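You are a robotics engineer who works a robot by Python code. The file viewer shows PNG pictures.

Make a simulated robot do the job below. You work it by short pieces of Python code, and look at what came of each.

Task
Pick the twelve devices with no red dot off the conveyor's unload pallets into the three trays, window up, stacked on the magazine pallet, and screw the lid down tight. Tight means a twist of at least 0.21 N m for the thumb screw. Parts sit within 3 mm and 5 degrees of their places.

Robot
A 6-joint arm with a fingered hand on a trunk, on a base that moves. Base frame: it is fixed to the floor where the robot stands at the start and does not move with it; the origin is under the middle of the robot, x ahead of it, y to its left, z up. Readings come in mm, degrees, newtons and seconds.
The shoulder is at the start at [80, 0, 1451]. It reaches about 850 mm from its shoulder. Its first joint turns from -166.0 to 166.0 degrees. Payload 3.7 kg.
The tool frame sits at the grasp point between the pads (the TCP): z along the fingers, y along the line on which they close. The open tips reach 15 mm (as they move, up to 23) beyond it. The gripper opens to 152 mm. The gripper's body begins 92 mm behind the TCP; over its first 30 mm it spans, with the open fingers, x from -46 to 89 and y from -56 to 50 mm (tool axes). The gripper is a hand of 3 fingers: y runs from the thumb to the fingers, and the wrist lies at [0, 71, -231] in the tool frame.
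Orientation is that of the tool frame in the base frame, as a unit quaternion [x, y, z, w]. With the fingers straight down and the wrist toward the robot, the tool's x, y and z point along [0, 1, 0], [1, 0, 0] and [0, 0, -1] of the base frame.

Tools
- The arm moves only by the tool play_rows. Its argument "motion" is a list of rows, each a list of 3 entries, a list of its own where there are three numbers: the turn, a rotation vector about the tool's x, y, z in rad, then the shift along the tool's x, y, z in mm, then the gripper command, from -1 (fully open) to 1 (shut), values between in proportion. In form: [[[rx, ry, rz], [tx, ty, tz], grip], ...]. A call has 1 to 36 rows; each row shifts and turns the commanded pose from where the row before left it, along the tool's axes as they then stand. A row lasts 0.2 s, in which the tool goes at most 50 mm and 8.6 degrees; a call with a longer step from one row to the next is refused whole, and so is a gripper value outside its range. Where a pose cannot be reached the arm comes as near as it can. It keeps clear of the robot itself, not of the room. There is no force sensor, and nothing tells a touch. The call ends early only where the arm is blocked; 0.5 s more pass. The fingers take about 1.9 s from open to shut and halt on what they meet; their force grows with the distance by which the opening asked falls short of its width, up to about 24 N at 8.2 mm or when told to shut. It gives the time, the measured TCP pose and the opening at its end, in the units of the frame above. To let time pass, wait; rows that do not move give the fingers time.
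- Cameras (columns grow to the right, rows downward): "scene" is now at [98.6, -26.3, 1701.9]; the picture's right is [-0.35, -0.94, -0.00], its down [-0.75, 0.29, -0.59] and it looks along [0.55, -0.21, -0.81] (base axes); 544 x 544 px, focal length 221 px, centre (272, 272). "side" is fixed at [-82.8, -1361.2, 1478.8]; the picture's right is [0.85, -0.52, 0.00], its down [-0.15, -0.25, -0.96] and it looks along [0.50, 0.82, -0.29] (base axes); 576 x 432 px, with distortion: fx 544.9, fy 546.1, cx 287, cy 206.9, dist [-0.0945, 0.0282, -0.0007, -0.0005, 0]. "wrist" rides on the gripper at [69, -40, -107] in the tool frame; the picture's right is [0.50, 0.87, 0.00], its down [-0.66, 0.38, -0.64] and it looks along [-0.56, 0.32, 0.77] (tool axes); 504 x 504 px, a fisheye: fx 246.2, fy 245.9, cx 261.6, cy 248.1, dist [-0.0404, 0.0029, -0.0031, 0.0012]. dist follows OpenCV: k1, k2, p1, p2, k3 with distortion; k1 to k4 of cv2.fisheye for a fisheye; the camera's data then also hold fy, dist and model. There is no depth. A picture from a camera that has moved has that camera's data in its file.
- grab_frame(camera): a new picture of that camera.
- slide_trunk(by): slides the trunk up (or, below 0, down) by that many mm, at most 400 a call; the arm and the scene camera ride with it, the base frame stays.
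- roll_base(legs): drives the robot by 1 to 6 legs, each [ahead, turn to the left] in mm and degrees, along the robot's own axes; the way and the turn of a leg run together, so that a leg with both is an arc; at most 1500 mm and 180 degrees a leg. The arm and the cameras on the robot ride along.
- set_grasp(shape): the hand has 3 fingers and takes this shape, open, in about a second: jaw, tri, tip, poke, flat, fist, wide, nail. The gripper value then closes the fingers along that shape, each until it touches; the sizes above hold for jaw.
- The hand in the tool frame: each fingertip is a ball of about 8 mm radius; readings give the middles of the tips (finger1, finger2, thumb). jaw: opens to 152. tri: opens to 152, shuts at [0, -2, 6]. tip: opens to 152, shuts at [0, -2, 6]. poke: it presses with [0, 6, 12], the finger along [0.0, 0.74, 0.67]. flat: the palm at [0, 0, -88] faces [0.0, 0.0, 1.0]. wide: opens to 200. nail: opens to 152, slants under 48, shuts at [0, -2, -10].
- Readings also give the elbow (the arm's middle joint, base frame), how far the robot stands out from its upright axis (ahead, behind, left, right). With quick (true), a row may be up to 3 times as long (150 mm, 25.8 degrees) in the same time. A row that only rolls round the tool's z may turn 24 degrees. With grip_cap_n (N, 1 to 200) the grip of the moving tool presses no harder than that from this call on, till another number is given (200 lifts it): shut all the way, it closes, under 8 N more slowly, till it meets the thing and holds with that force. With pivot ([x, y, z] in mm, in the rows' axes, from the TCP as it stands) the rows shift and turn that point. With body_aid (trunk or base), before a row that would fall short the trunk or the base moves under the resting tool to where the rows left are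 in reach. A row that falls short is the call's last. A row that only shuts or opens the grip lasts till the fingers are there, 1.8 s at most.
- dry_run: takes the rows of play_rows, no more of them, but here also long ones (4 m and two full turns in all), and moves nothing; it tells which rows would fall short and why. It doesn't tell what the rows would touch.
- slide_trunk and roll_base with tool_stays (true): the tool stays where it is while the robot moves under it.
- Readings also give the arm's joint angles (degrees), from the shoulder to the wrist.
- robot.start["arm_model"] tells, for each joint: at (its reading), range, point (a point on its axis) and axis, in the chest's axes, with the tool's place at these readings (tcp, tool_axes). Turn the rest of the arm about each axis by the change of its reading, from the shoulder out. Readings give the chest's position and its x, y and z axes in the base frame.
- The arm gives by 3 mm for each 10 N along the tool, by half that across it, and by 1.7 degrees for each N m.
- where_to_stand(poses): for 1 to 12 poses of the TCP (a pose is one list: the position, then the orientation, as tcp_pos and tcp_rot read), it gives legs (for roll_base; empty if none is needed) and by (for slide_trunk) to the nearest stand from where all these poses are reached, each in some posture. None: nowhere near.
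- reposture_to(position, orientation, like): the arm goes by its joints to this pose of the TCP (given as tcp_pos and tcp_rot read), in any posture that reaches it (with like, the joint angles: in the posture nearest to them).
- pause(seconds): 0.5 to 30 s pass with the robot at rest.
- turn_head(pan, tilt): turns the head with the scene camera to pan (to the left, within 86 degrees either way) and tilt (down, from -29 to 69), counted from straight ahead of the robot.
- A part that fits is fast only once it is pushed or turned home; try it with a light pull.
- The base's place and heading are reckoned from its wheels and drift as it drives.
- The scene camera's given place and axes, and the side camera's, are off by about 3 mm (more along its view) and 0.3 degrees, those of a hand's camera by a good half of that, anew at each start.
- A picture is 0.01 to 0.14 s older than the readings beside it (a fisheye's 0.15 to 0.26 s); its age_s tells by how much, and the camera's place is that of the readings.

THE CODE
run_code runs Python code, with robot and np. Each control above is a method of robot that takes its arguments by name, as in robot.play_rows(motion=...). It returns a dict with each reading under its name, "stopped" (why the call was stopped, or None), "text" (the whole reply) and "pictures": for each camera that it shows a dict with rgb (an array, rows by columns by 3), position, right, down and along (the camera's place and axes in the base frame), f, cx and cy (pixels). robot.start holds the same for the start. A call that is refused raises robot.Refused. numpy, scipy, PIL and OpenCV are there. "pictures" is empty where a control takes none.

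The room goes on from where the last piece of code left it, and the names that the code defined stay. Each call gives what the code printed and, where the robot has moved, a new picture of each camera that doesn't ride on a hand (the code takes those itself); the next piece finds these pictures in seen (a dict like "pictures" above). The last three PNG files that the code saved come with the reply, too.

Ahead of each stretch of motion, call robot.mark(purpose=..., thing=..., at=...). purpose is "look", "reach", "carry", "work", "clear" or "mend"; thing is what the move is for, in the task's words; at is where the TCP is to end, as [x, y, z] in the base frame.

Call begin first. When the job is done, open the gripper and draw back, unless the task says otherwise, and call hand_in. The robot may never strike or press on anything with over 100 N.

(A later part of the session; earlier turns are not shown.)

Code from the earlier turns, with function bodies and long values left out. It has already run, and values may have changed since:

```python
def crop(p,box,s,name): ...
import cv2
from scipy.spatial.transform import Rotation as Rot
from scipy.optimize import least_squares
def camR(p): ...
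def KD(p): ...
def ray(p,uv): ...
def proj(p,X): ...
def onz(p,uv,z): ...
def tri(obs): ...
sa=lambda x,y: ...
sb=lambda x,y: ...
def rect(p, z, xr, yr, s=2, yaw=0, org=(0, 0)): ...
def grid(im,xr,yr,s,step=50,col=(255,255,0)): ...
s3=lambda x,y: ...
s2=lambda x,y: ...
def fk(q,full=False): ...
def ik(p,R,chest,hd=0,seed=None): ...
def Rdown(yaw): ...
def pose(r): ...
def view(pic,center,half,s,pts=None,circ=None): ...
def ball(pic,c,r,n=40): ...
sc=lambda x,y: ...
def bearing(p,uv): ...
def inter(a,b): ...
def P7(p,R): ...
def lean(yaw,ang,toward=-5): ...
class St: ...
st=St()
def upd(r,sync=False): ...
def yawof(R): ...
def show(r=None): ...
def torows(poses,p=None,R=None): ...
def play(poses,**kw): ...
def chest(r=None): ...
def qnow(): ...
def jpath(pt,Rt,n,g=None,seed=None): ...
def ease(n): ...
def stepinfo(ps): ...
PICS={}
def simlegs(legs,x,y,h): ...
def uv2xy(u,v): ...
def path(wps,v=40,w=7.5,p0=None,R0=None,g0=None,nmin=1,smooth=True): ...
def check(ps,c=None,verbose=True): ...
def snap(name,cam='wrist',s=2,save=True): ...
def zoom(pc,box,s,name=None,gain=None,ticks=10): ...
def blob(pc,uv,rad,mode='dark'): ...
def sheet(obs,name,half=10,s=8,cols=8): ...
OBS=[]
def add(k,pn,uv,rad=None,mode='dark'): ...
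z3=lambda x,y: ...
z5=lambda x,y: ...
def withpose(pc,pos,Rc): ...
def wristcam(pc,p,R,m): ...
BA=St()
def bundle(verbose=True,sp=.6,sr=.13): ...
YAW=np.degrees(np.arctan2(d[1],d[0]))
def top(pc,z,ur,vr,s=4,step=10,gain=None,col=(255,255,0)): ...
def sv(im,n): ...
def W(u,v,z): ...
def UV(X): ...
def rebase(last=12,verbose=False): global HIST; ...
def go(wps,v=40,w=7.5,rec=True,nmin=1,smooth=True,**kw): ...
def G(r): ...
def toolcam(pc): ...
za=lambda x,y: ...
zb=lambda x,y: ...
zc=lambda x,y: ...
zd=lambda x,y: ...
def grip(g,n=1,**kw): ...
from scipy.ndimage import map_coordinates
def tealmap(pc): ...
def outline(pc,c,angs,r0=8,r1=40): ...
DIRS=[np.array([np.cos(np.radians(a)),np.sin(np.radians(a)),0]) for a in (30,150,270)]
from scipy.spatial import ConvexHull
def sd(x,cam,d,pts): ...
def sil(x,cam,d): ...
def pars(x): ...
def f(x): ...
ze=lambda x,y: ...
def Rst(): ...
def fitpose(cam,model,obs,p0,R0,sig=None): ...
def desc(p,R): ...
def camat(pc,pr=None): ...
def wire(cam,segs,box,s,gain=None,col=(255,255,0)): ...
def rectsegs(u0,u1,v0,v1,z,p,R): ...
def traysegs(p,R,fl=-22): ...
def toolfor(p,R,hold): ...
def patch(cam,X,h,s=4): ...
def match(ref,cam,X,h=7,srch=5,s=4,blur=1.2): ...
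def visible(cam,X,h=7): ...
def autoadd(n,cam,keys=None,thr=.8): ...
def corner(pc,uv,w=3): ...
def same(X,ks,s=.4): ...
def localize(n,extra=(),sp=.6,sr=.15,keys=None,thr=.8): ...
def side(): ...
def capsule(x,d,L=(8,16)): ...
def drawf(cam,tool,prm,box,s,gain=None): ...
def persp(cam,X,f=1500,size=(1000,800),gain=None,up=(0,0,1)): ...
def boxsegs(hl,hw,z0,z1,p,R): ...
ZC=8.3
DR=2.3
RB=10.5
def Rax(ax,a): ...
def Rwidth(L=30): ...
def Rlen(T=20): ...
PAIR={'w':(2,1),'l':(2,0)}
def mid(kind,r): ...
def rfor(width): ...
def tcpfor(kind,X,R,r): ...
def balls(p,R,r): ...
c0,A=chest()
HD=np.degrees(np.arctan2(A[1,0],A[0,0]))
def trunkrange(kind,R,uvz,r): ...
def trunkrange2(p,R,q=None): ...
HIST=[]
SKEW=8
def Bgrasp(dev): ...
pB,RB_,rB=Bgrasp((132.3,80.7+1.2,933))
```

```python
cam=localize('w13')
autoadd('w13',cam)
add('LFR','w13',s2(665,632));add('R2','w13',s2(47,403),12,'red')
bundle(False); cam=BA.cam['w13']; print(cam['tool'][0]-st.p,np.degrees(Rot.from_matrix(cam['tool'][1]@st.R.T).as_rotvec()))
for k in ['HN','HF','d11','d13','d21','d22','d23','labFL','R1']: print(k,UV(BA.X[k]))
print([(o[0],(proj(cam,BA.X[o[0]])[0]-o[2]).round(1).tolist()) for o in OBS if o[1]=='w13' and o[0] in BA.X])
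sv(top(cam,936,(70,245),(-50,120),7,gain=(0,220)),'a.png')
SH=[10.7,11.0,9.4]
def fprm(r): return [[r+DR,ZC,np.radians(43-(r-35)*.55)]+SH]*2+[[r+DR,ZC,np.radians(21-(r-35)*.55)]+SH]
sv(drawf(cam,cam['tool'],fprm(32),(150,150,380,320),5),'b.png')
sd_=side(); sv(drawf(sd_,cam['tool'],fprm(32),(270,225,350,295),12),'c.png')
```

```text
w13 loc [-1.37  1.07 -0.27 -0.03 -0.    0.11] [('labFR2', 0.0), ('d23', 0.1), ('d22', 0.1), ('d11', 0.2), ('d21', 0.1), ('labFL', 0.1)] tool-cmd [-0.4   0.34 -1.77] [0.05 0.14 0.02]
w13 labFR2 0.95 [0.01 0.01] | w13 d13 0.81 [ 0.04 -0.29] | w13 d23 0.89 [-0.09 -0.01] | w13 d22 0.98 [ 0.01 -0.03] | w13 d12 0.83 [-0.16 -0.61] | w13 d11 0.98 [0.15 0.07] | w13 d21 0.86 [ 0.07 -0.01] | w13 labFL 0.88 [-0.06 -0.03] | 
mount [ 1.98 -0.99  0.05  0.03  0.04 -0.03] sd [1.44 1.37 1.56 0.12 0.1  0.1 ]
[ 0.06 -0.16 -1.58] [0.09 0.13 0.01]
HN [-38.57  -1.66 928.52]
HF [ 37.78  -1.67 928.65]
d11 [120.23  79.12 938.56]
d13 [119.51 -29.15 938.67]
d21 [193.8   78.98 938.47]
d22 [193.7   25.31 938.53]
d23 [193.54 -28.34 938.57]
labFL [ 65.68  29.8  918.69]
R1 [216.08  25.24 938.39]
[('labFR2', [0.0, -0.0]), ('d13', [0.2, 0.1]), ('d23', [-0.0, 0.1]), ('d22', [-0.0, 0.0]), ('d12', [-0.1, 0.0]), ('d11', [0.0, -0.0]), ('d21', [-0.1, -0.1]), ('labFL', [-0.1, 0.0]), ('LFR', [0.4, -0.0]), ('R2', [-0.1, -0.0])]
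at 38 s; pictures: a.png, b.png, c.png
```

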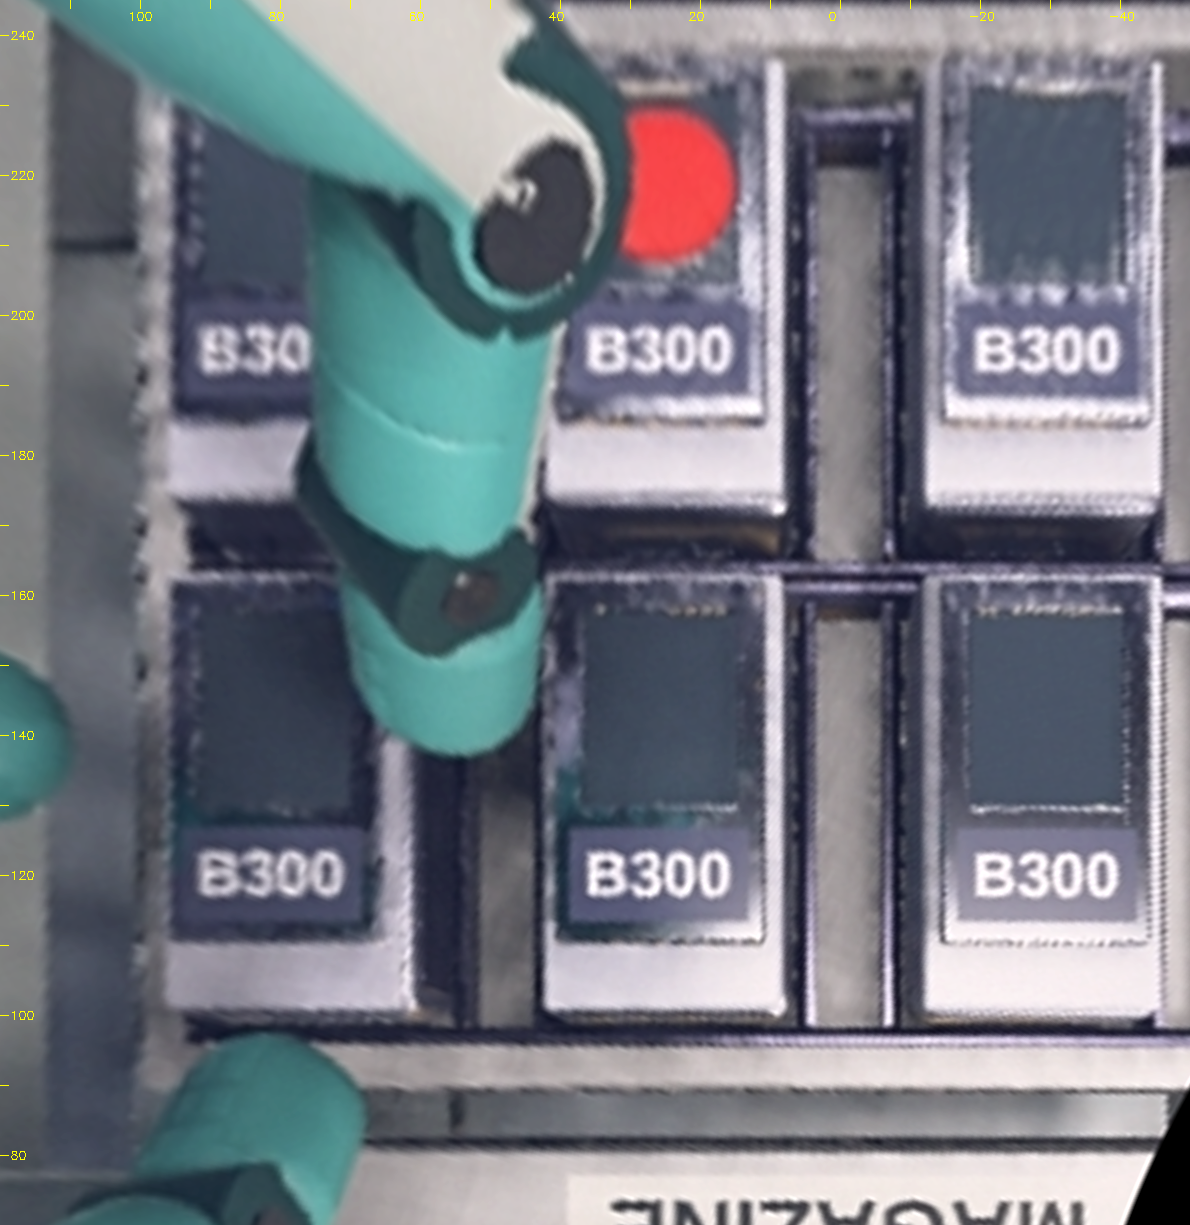

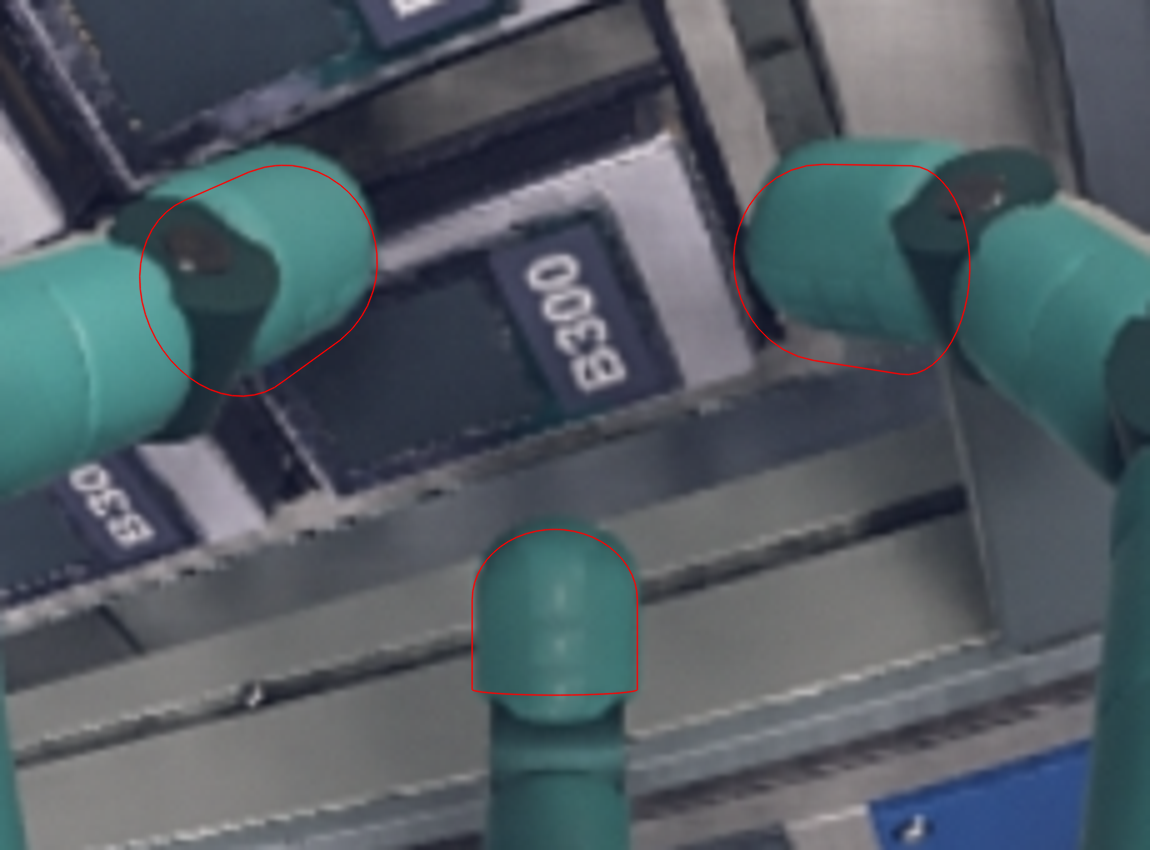

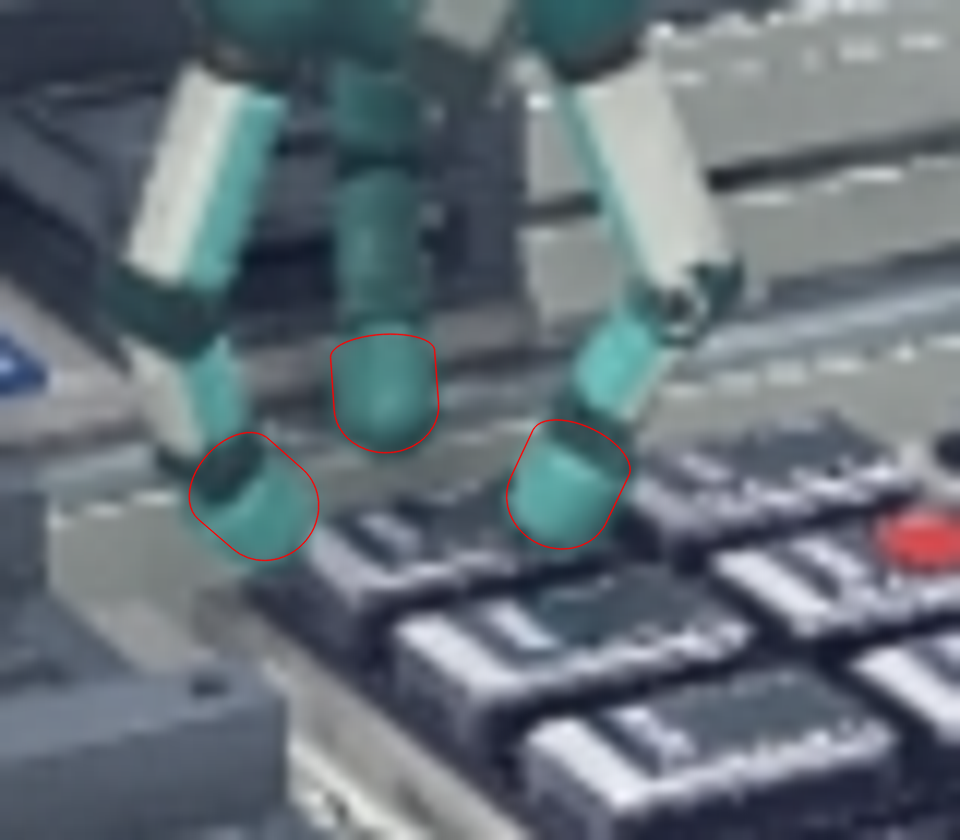

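```python
import inspect
_old=bundle
src_extra=BA.extra
def bundle(verbose=True,sp=.75,sr=.17):
    pn=sorted({o[1] for o in OBS}); cnt={}
    for o in OBS: cnt[o[0]]=cnt.get(o[0],0)+1
    kn=sorted(k for k in cnt if cnt[k]>1 or k in BA.zprior); obs=[o for o in OBS if o[0] in kn]
    X0=[]
    for k in kn:
        oo=[(BA.cam.get(o[1],PICS[o[1]]),o[2]) for o in obs if o[0]==k]
        X0.append(BA.X[k] if k in BA.X else (tri(oo)[0] if len(oo)>1 else onz(*oo[0],BA.zprior[k][0])[0]))
    grp={n:([kn.index(o[0]) for o in obs if o[1]==n],np.array([o[2] for o in obs if o[1]==n]).reshape(-1,2)) for n in pn}
    base={n:pose(PICS[n]['r']) for n in pn if PICS[n].get('model')=='fisheye'}
    def cams(x):
        out={}
        for i,n in enumerate(pn):
            d=x[6+6*i:12+6*i]; pc=PICS[n]; dR=Rot.from_rotvec(np.radians(d[3:])).as_matrix()
            if n in base:
                p,R=base[n]; out[n]=wristcam(pc,p+d[:3],dR@R,x[:6]); out[n]['tool']=(p+d[:3],dR@R)
            else: out[n]=withpose(pc,pc['position']+d[:3],camR(pc)@dR.T)
        return out
    def f(x,rep=False):
        C=cams(x); X=x[6+6*len(pn):].reshape(-1,3)
        res=[[(.866*x[0]-.5*x[1])/.25,(.5*x[0]+.866*x[1]+.27)/.25,x[2]/.3],x[3:6]/.2]
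        for i,n in enumerate(pn):
            d=x[6+6*i:12+6*i]; m=PICS[n].get('model')
            sg=[sp]*3+[sr]*3 if m=='fisheye' else ([40,40,3,.3,.3,2] if m=='radial' else [3,3,4,.3,.3,.3])
            res.append(d/np.array(sg)); idx,uv=grp[n]
            if len(idx):
                e=proj(C[n],X[idx])-uv; res.append(e.ravel()/.25)
                if rep: print(n,d.round(2),'rms %.2f'%np.sqrt((e**2).mean()),[(kn[j],e[a].round(1).tolist()) for a,j in enumerate(idx) if np.abs(e[a]).max()>.7])
        for k,(z,s) in BA.zprior.items():
            if k in kn: res.append([(X[kn.index(k),2]-z)/s])
        if BA.extra: res.append(BA.extra(dict(zip(kn,X))))
        return np.concatenate(res)
    r=least_squares(f,np.r_[BA.m,np.zeros(6*len(pn)),np.ravel(X0)],loss='soft_l1',f_scale=2,x_scale='jac')
    BA.m=r.x[:6]; BA.cam.update(cams(r.x)); BA.X=dict(zip(kn,r.x[6+6*len(pn):].reshape(-1,3))); print('mount',BA.m)
    if verbose: f(r.x,True)
bundle()
ORG=(BA.X['HF']+BA.X['HN'])[:2]/2
for k in ['HN','HF','d11','d13','d21','d22','d23','labFL','R1','R2','LF','LN']: print(k,UV(BA.X[k]))
cam=BA.cam['w13']; print(cam['tool'][0]-st.p,np.degrees(Rot.from_matrix(cam['tool'][1]@st.R.T).as_rotvec()))
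def outl(pc,c,angs,r0,r1,frac=.5):
    im=pc['rgb'].astype(float); t=im[...,1]-im[...,0]; out=[]
    for a in np.radians(angs):
        rr=np.arange(r0,r1,.05); v=map_coordinates(t,[c[1]+rr*np.sin(a),c[0]+rr*np.cos(a)],order=1)
        lo=np.median(v[-10:]); hi=np.percentile(v,70); i=len(v)-1-np.argmax(v[::-1]>lo+frac*(hi-lo))
        out.append([c[0]+rr[i]*np.cos(a),c[1]+rr[i]*np.sin(a)])
    return np.array(out)
D13=dict(BA.cam['D6']); D13['rgb']=sd_['rgb']
data=[]
for nm,cm,tool,r in [('D6',BA.cam['D6'],BA.cam['w6']['tool'],45.8),('D13',D13,cam['tool'],32.3)]:
    for i in range(3):
        if nm=='D6' and i==1: continue
        c=proj(cm,tool[0]+tool[1]@(DIRS[i]*(r+DR)+[0,0,9]))[0]; data.append((nm,cm,tool,r,i,outl(cm,c,np.arange(0,181,15),0,8.5)))
for nm,r,cs in [('w6',45.8,[(341,188),(262,284),(184,187)]),('w13',32.3,[(318,197),(261,271),(206,197)]),('w7b',35.2,[(324,197),(262,276),(199,195)])]:
    cm=toolcam(PICS[nm])
    for i,(c,an) in enumerate(zip(cs,[np.arange(95,285,10),np.arange(165,380,10),np.arange(-125,65,10)])):
        data.append((nm,cm,(np.zeros(3),np.eye(3)),r,i,outl(cm,c,an,8,26 if i!=1 else 21)))
def prm(x,r,i): return [r+x[0 if i<2 else 8],x[1 if i<2 else 9]+x[10]*(r-35),np.radians(x[2 if i<2 else 3]-(r-35)*x[4]),x[5],x[6],x[7]]
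def f(x):
    out=[]
    for nm,cm,tool,r,i,pts in data:
        h=ConvexHull(proj(cm,capsule(prm(x,r,i),DIRS[i],(10,20))@tool[1].T+tool[0])); e=(pts@h.equations[:,:2].T+h.equations[:,2]).max(1)
        out.append((e-(x[11] if nm[0]=='D' else 0))/.4)
    return np.r_[np.concatenate(out),(x[4]-.55)/.2,x[11]/.2]
r=least_squares(f,[2.3,8.8,43,21,.55,10.7,11,9.4,2.3,8.8,0,0],loss='soft_l1'); FX=r.x; print(FX,np.sqrt(np.diag(np.linalg.inv(r.jac.T@r.jac))),np.abs(r.fun).mean())
def fprm(r): return [prm(FX,r,i) for i in range(3)]
sv(drawf(cam,cam['tool'],fprm(32.3),(150,150,380,320),5),'b.png'); sv(drawf(D13,cam['tool'],fprm(32.3),(270,225,350,295),12),'c.png')
for i in range(3): print(UV(capsule(fprm(32.3)[i],DIRS[i])@cam['tool'][1].T+cam['tool'][0])[:,2].min())
```

```text
mount [-0.09 -0.26 -0.    0.02  0.03 -0.07]
D6 [-17.31  -8.54  -0.42   0.06   0.03  -0.3 ] rms 0.17 []
S6 [-1.98 -0.17 -0.11 -0.03  0.2   0.07] rms 0.06 []
w11 [ 0.89  0.01 -1.24  0.    0.03  0.04] rms 0.13 []
w13 [-1.42  0.8  -0.11  0.02 -0.02  0.13] rms 0.09 []
w3 [ 0.02  0.27  0.25 -0.11 -0.02  0.06] rms 0.21 [('LF', [-0.8, -0.1])]
w4 [ 0.07 -0.04  0.71  0.13 -0.   -0.31] rms 0.23 [('labcN', [0.9, -0.6])]
w5 [-0.16 -1.22 -0.04 -0.02  0.06  0.11] rms 0.18 []
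w6 [ 0.05  0.18 -0.36 -0.13  0.03 -0.06] rms 0.20 []
w7 [ 0.96 -0.06  0.5   0.01  0.07 -0.02] rms 0.17 []
w8b [-0.4  -0.1   0.12  0.11 -0.16  0.04] rms 0.21 []
HN [-38.18  -0.02 928.58]
HF [ 38.18   0.02 928.72]
d11 [120.53  80.91 938.6 ]
d13 [119.91 -27.36 938.71]
d21 [194.13  80.86 938.48]
d22 [194.07  27.18 938.53]
d23 [193.96 -26.46 938.58]
labFL [ 66.05  31.52 918.8 ]
R1 [216.47  27.13 938.37]
R2 [311.69 -27.17 938.45]
LF [ 96.68 340.85 924.46]
LN [ 20.15 341.6  924.15]
[-0.44  0.07 -1.61] [0.1  0.12 0.04]
[ 2.78  8.92 41.93 21.13  0.4  10.58 10.6   9.05  2.53  8.55  0.03  0.01] [0.19 0.22 3.39 3.36 0.22 0.08 0.06 0.31 0.12 0.22 0.01 0.06] 0.9458401509986102
941.1320037777327
941.0825477449733
941.8444615454025
at 38 s; pictures: b.png, c.png
```

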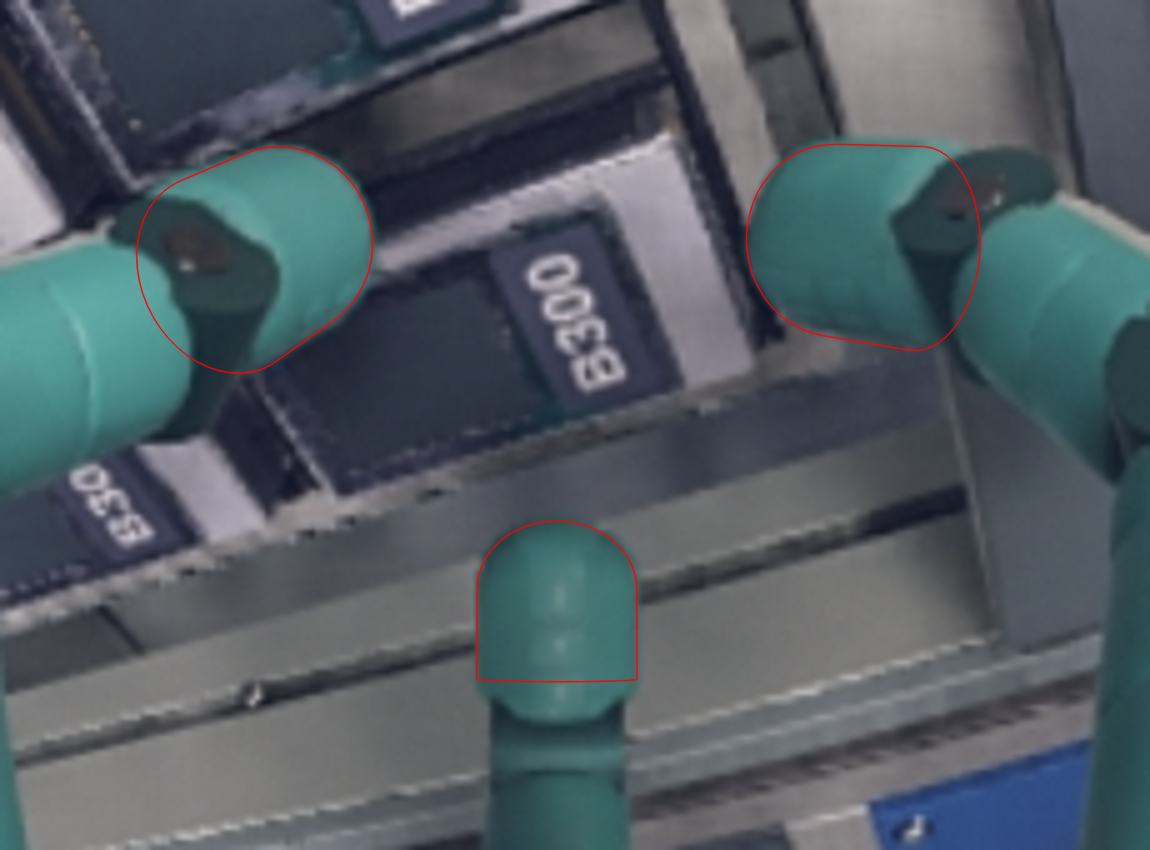

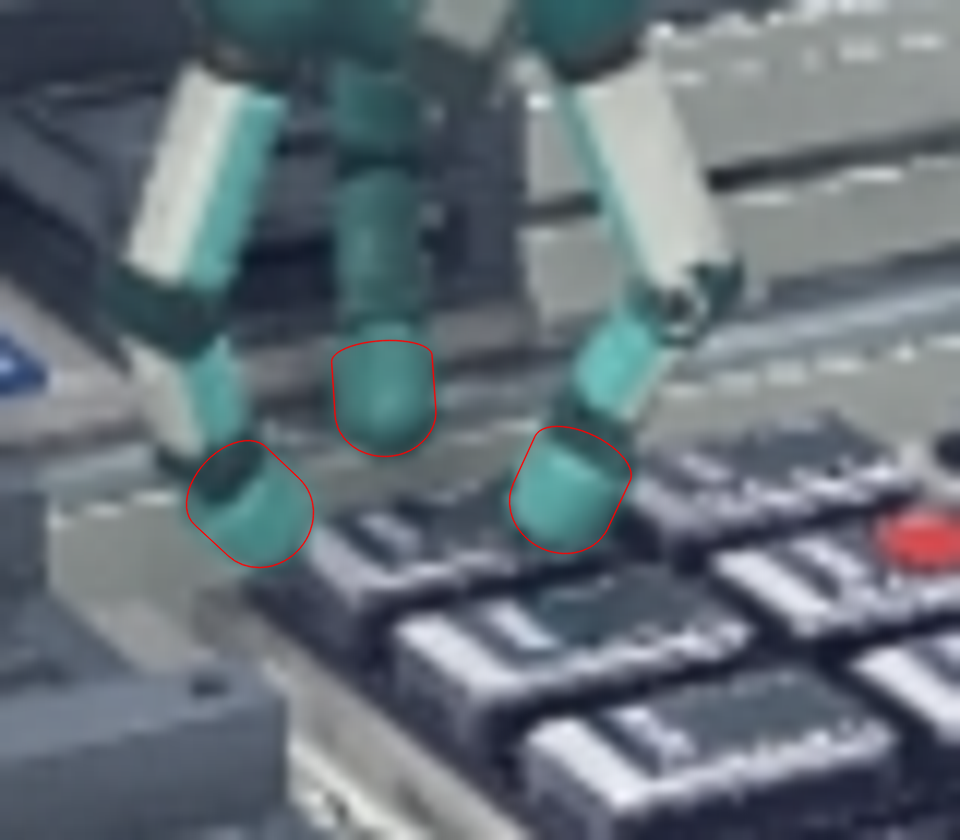

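```python
ZC=8.7; DR=2.6; RB=10.3
def bias(cam): 
    pc,Rc=cam['cmd']; return cam['tool'][0]-pc, cam['tool'][1]@Rc.T
def tocmd(p,R,b): return p-b[0], b[1].T@R
b=bias(cam)
pB=W(122.6,80.3,932.2+ZC); print(UV(balls(pB,RB_,32.2)))
pc_,Rc_=tocmd(pB,RB_,b)
robot.mark(purpose='reach',thing='device',at=pB.tolist())
play([(pc_+[0,0,d],Rc_,st.g) for d in (15,10,6.5,4,2,.7,0)]); show(); snap('w14'); cam=localize('w14',keys=['labFR2','d23','d22','d21','labFL','d13'])
print(UV(balls(*cam['tool'],32.2)))
sv(top(cam,936,(70,245),(-50,120),7,gain=(0,220)),'a.png')
sd_=side(); zoom(sd_,(270,225,350,305),12,'c.png');
```

```text
[[ 88.14  75.46 932.2 ]
 [135.64 112.57 932.2 ]
 [144.03  52.88 932.2 ]]
t 39.6 tcp [ 583.5 -336.7  941.7] yaw 122.8 z [-0.  0. -1.] err [-0.91 -0.26 -0.81] [ 0.18  0.26 -0.06] gap 49.1 stop None
  q [-17.5, 17.1, 0.0, 88.8, -37.4, -90.6, -114.5] chest [83.3, -368.0, 1450.7] tips [[29.2, 15.9, 6.6], [-28.8, 15.5, 6.5], [-0.4, -31.5, 5.5]]
w14 loc [ 1.53  1.06  0.53 -0.02 -0.08  0.18] [('labFR2', 0.1), ('d13', 0.1), ('d23', 0.1), ('d21', 0.2), ('labFL', 0.1)] tool-cmd [ 0.62  0.8  -0.28] [0.15 0.18 0.12]
[[ 89.13  76.24 933.57]
 [136.58 113.42 933.54]
 [145.05  53.74 933.48]]
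at 40 s; pictures: scene, side, w14.png, a.png, c.png
```

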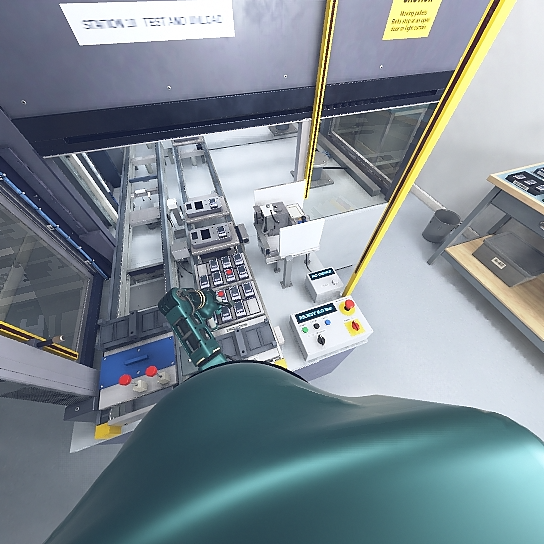

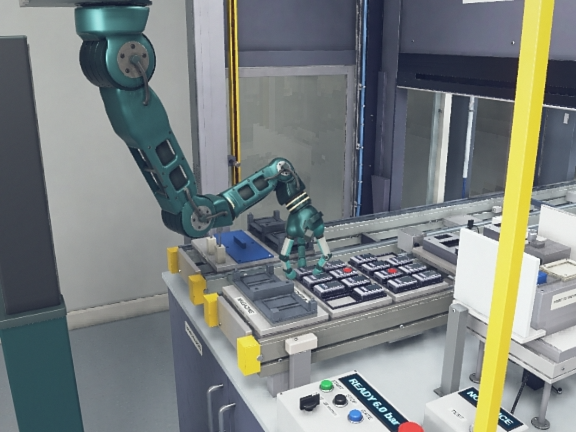

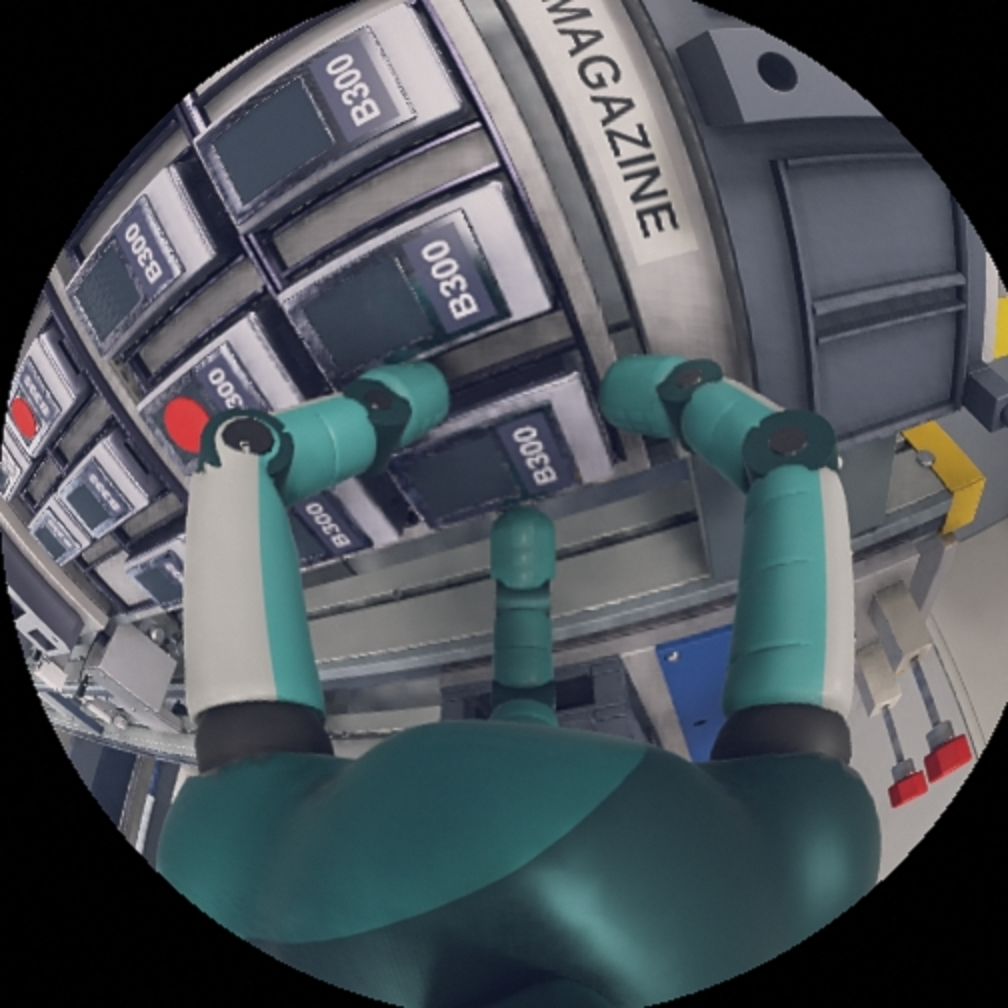

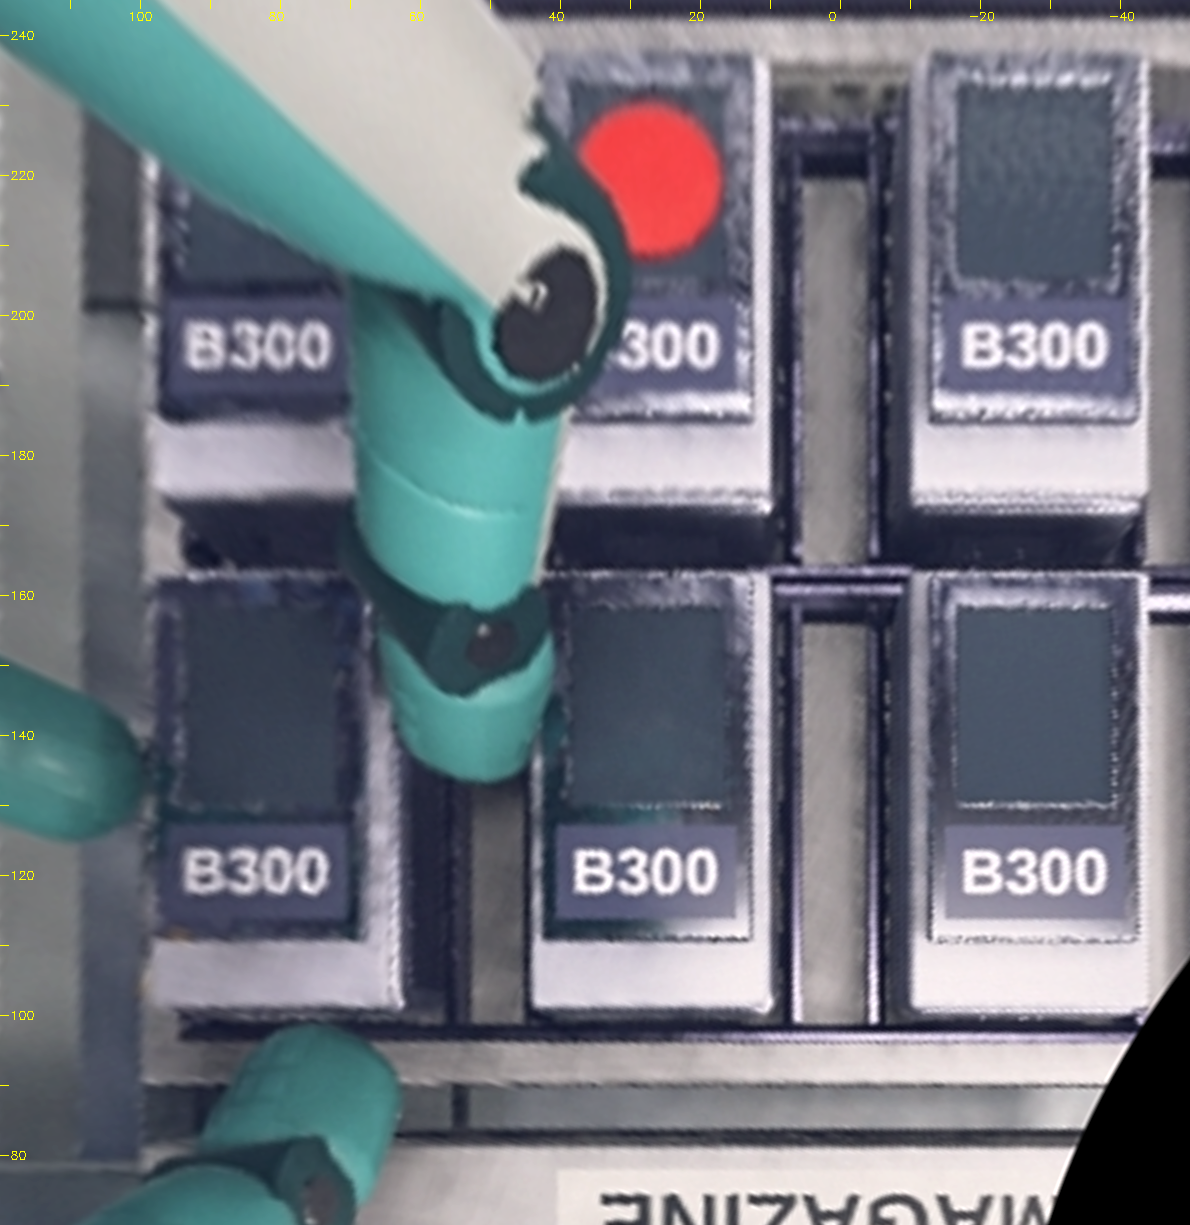

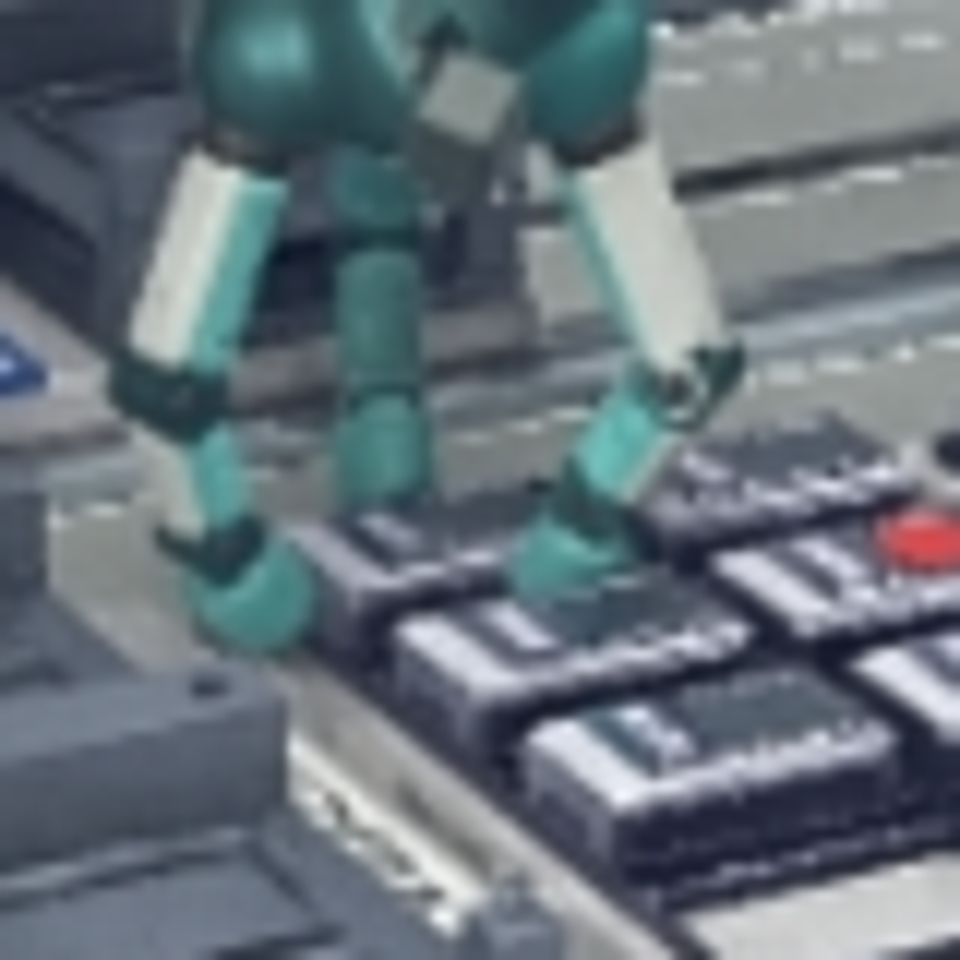

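```python
grip(G(25),3,grip_cap_n=10); snap('w15',save=False)
cam=localize('w15',keys=['labFR2','d23','d22','d21','labFL','d13'])
sv(top(cam,936,(70,200),(0,130),7,gain=(0,220)),'a.png')
```

```text
t 41.0 tcp [ 583.6 -336.8  941.7] yaw 122.6 z [-0. -0. -1.] err [-0.81 -0.36 -0.81] [ 0.07  0.23 -0.2 ] gap 42.0 stop None
  q [-17.6, 17.1, 0.0, 88.8, -37.5, -90.8, -114.4] chest [82.6, -367.2, 1450.4] tips [[24.2, 14.5, 6.1], [-23.9, 13.7, 6.2], [-0.5, -29.1, 5.7]]
w15 loc [ 0.23  1.03 -1.16  0.05  0.03  0.18] [('labFR2', 0.1), ('d13', 0.2), ('d23', 0.1), ('d21', 0.2), ('labFL', 0.1)] tool-cmd [-0.58  0.67 -1.97] [ 0.12  0.26 -0.02]
at 41 s; pictures: scene, side, a.png
```

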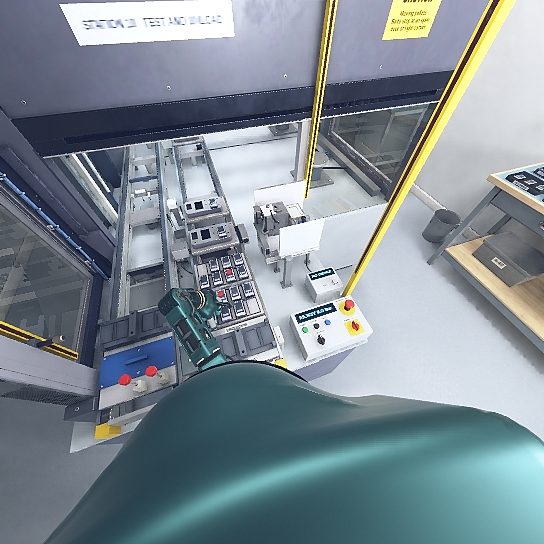

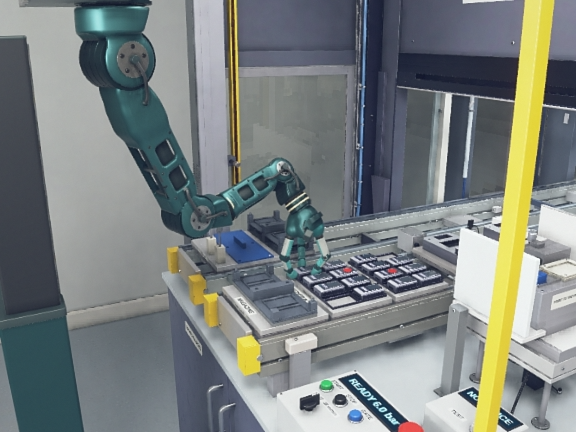

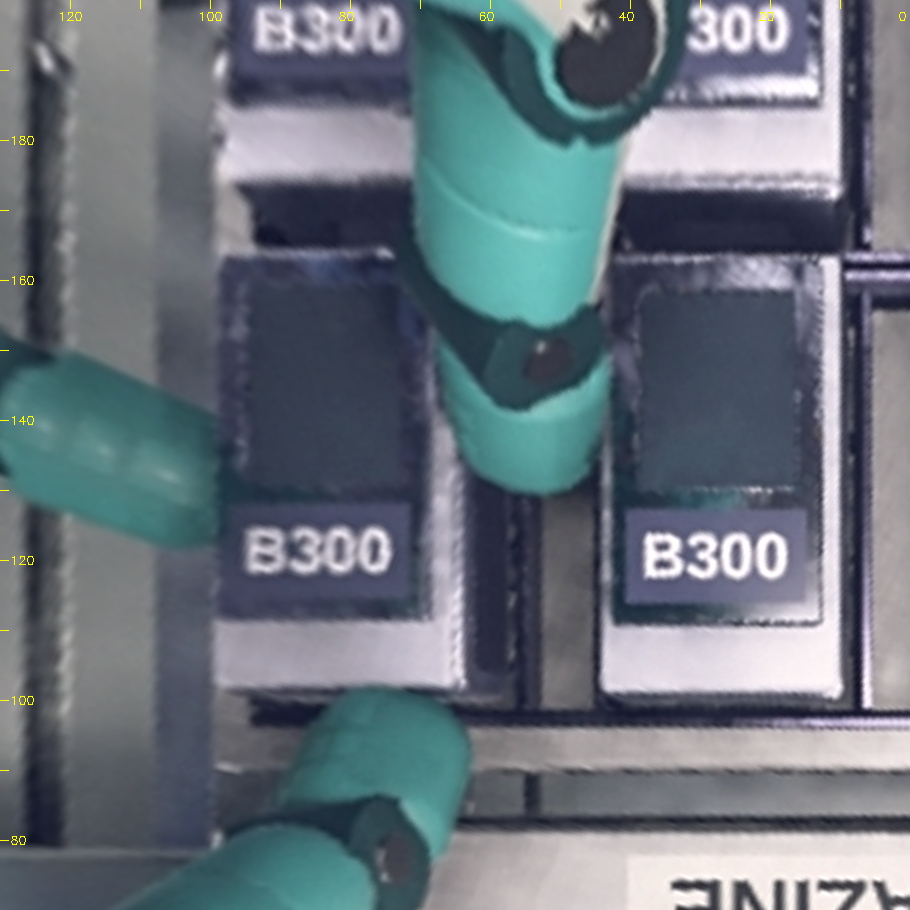

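```python
robot.mark(purpose='carry',thing='device',at=W(-10,95,956).tolist())
p=st.p.copy(); play([(p+[0,0,d],st.R,st.g) for d in (2,6,13,24,36,44)]); show(); snap('w16')
cam=localize('w16',keys=['labFR2','d23','d22','d21','labFL','d13'])
sv(top(cam,980,(80,190),(20,130),7,gain=(0,220)),'a.png')
sv(top(cam,934,(-60,70),(-10,125),7,gain=(20,180)),'b.png')
```

```text
t 42.7 tcp [ 584.8 -336.1  986.9] yaw 122.8 z [ 0.  0. -1.] err [0.39 0.34 0.39] [ 0.1   0.12 -0.06] gap 40.9 stop None
  q [-17.5, 18.8, 0.0, 96.2, -37.8, -97.8, -120.1] chest [82.3, -367.2, 1450.9] tips [[18.4, 10.6, 4.2], [-23.2, 12.8, 5.6], [-0.1, -26.1, 4.6]]
w16 loc [ 0.24  0.73 -0.33  0.07 -0.04 -0.02] [('labFR2', 0.3), ('labFL', 0.1)] tool-cmd [0.62 1.07 0.06] [ 0.17  0.08 -0.08]
at 43 s; pictures: scene, side, w16.png, a.png, b.png
```

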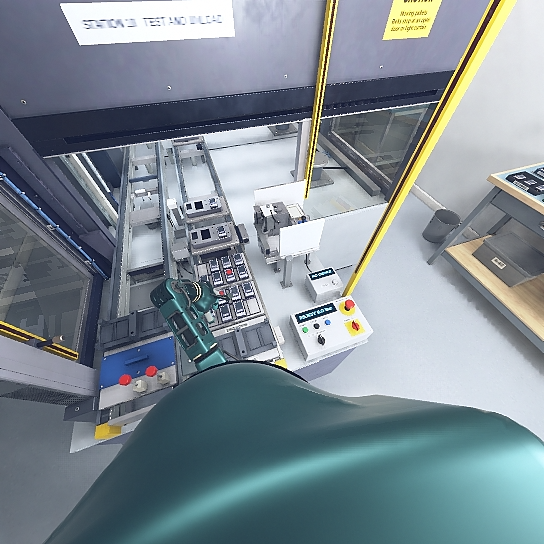

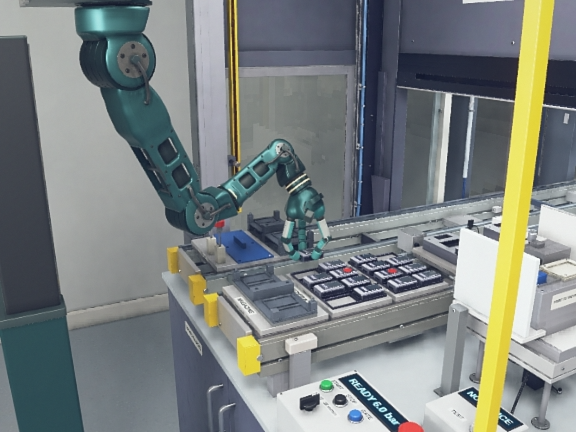

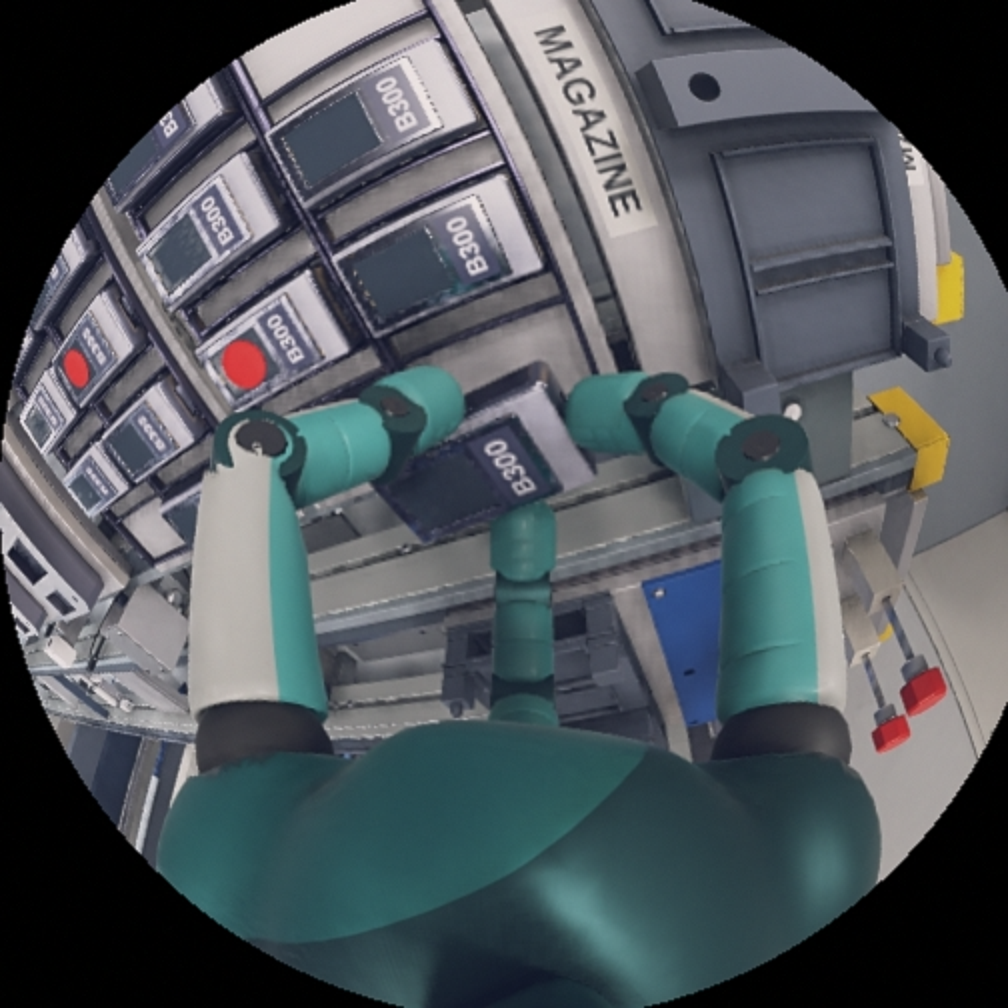

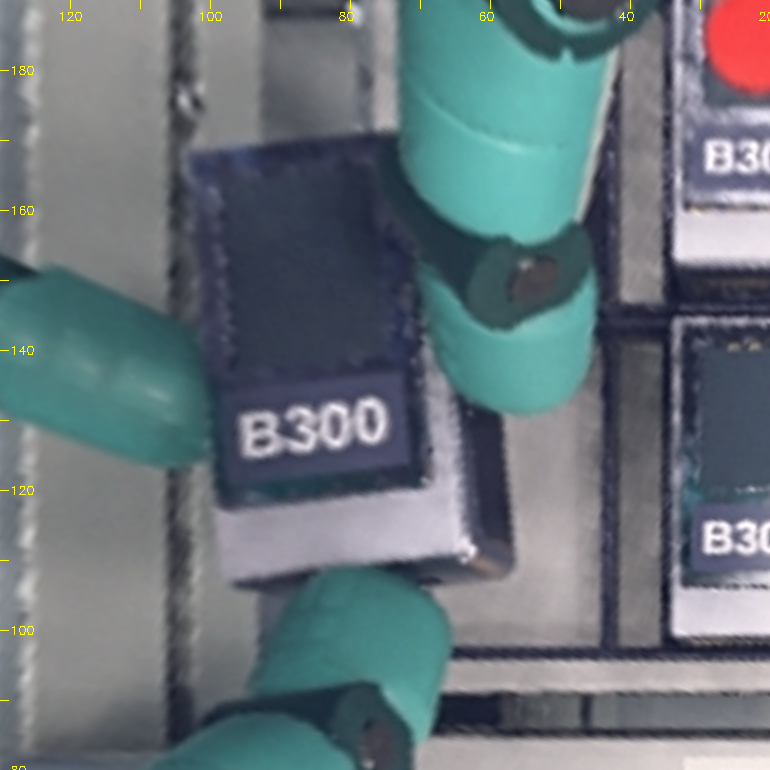

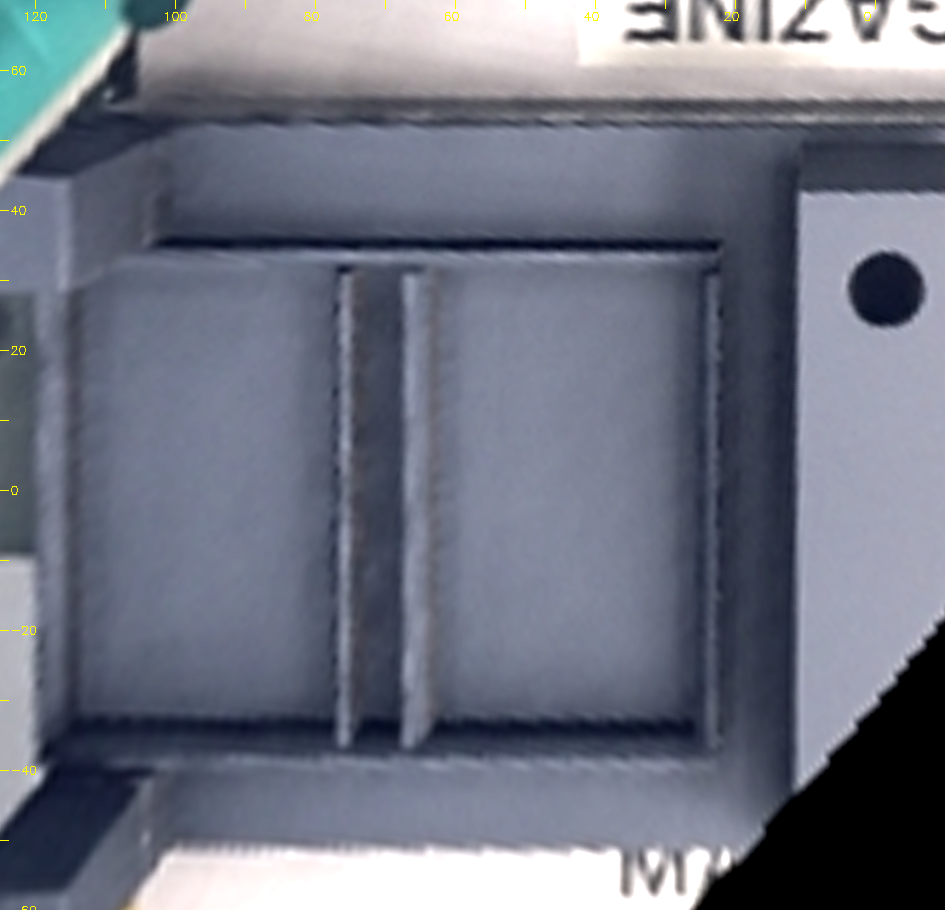

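```python
HL,HW,HB,HWIN=31.0,17.0,17.0,19.9
TXU=-12.0
def devsegs(p,R):
    return boxsegs(HL,HW,0,HB,p,R)+rectsegs(-19,-5.7,-13,13,HWIN,p,R)
# text template from a close view of a resting device
cam14=BA.cam['w14']; 
def planeimg(cam,p,R,ur,vr,z,s=6):
    us=np.arange(ur[1],ur[0],-1/s); vs=np.arange(vr[1],vr[0],-1/s); V,U=np.meshgrid(vs,us)
    uv=proj(cam,np.c_[U.ravel(),V.ravel(),np.full(U.size,z)]@R.T+p).astype(np.float32)
    return cv2.remap(cam['rgb'],uv[:,0].reshape(U.shape),uv[:,1].reshape(U.shape),cv2.INTER_CUBIC)
p13=W(132.3,-27.0,918.7); p12=W(132.3,26.9,918.7)
V14=persp(cam14,W(132,27,930),900,(900,700),(10,230)); a=wire(V14,devsegs(p12,Rst()),(0,0,900,700),1)
cam=BA.cam['w16']; dp,dR=W(139,83,964),Rax([0,0,1],6)@Rst()
V16=persp(cam,dp+[0,0,10],1300,(900,700),(10,200)); sv(np.vstack([a,wire(V16,devsegs(dp,dR),(0,0,900,700),1)]),'a.png'); sv(V16['rgb'],'b.png')
sv(np.hstack([planeimg(cam14,p,Rst(),(-36,36),(-22,22),z,7) for p in (p12,p13) for z in (HWIN,HB)]),'c.png')
```

```text
at 43 s; pictures: a.png, b.png, c.png
```

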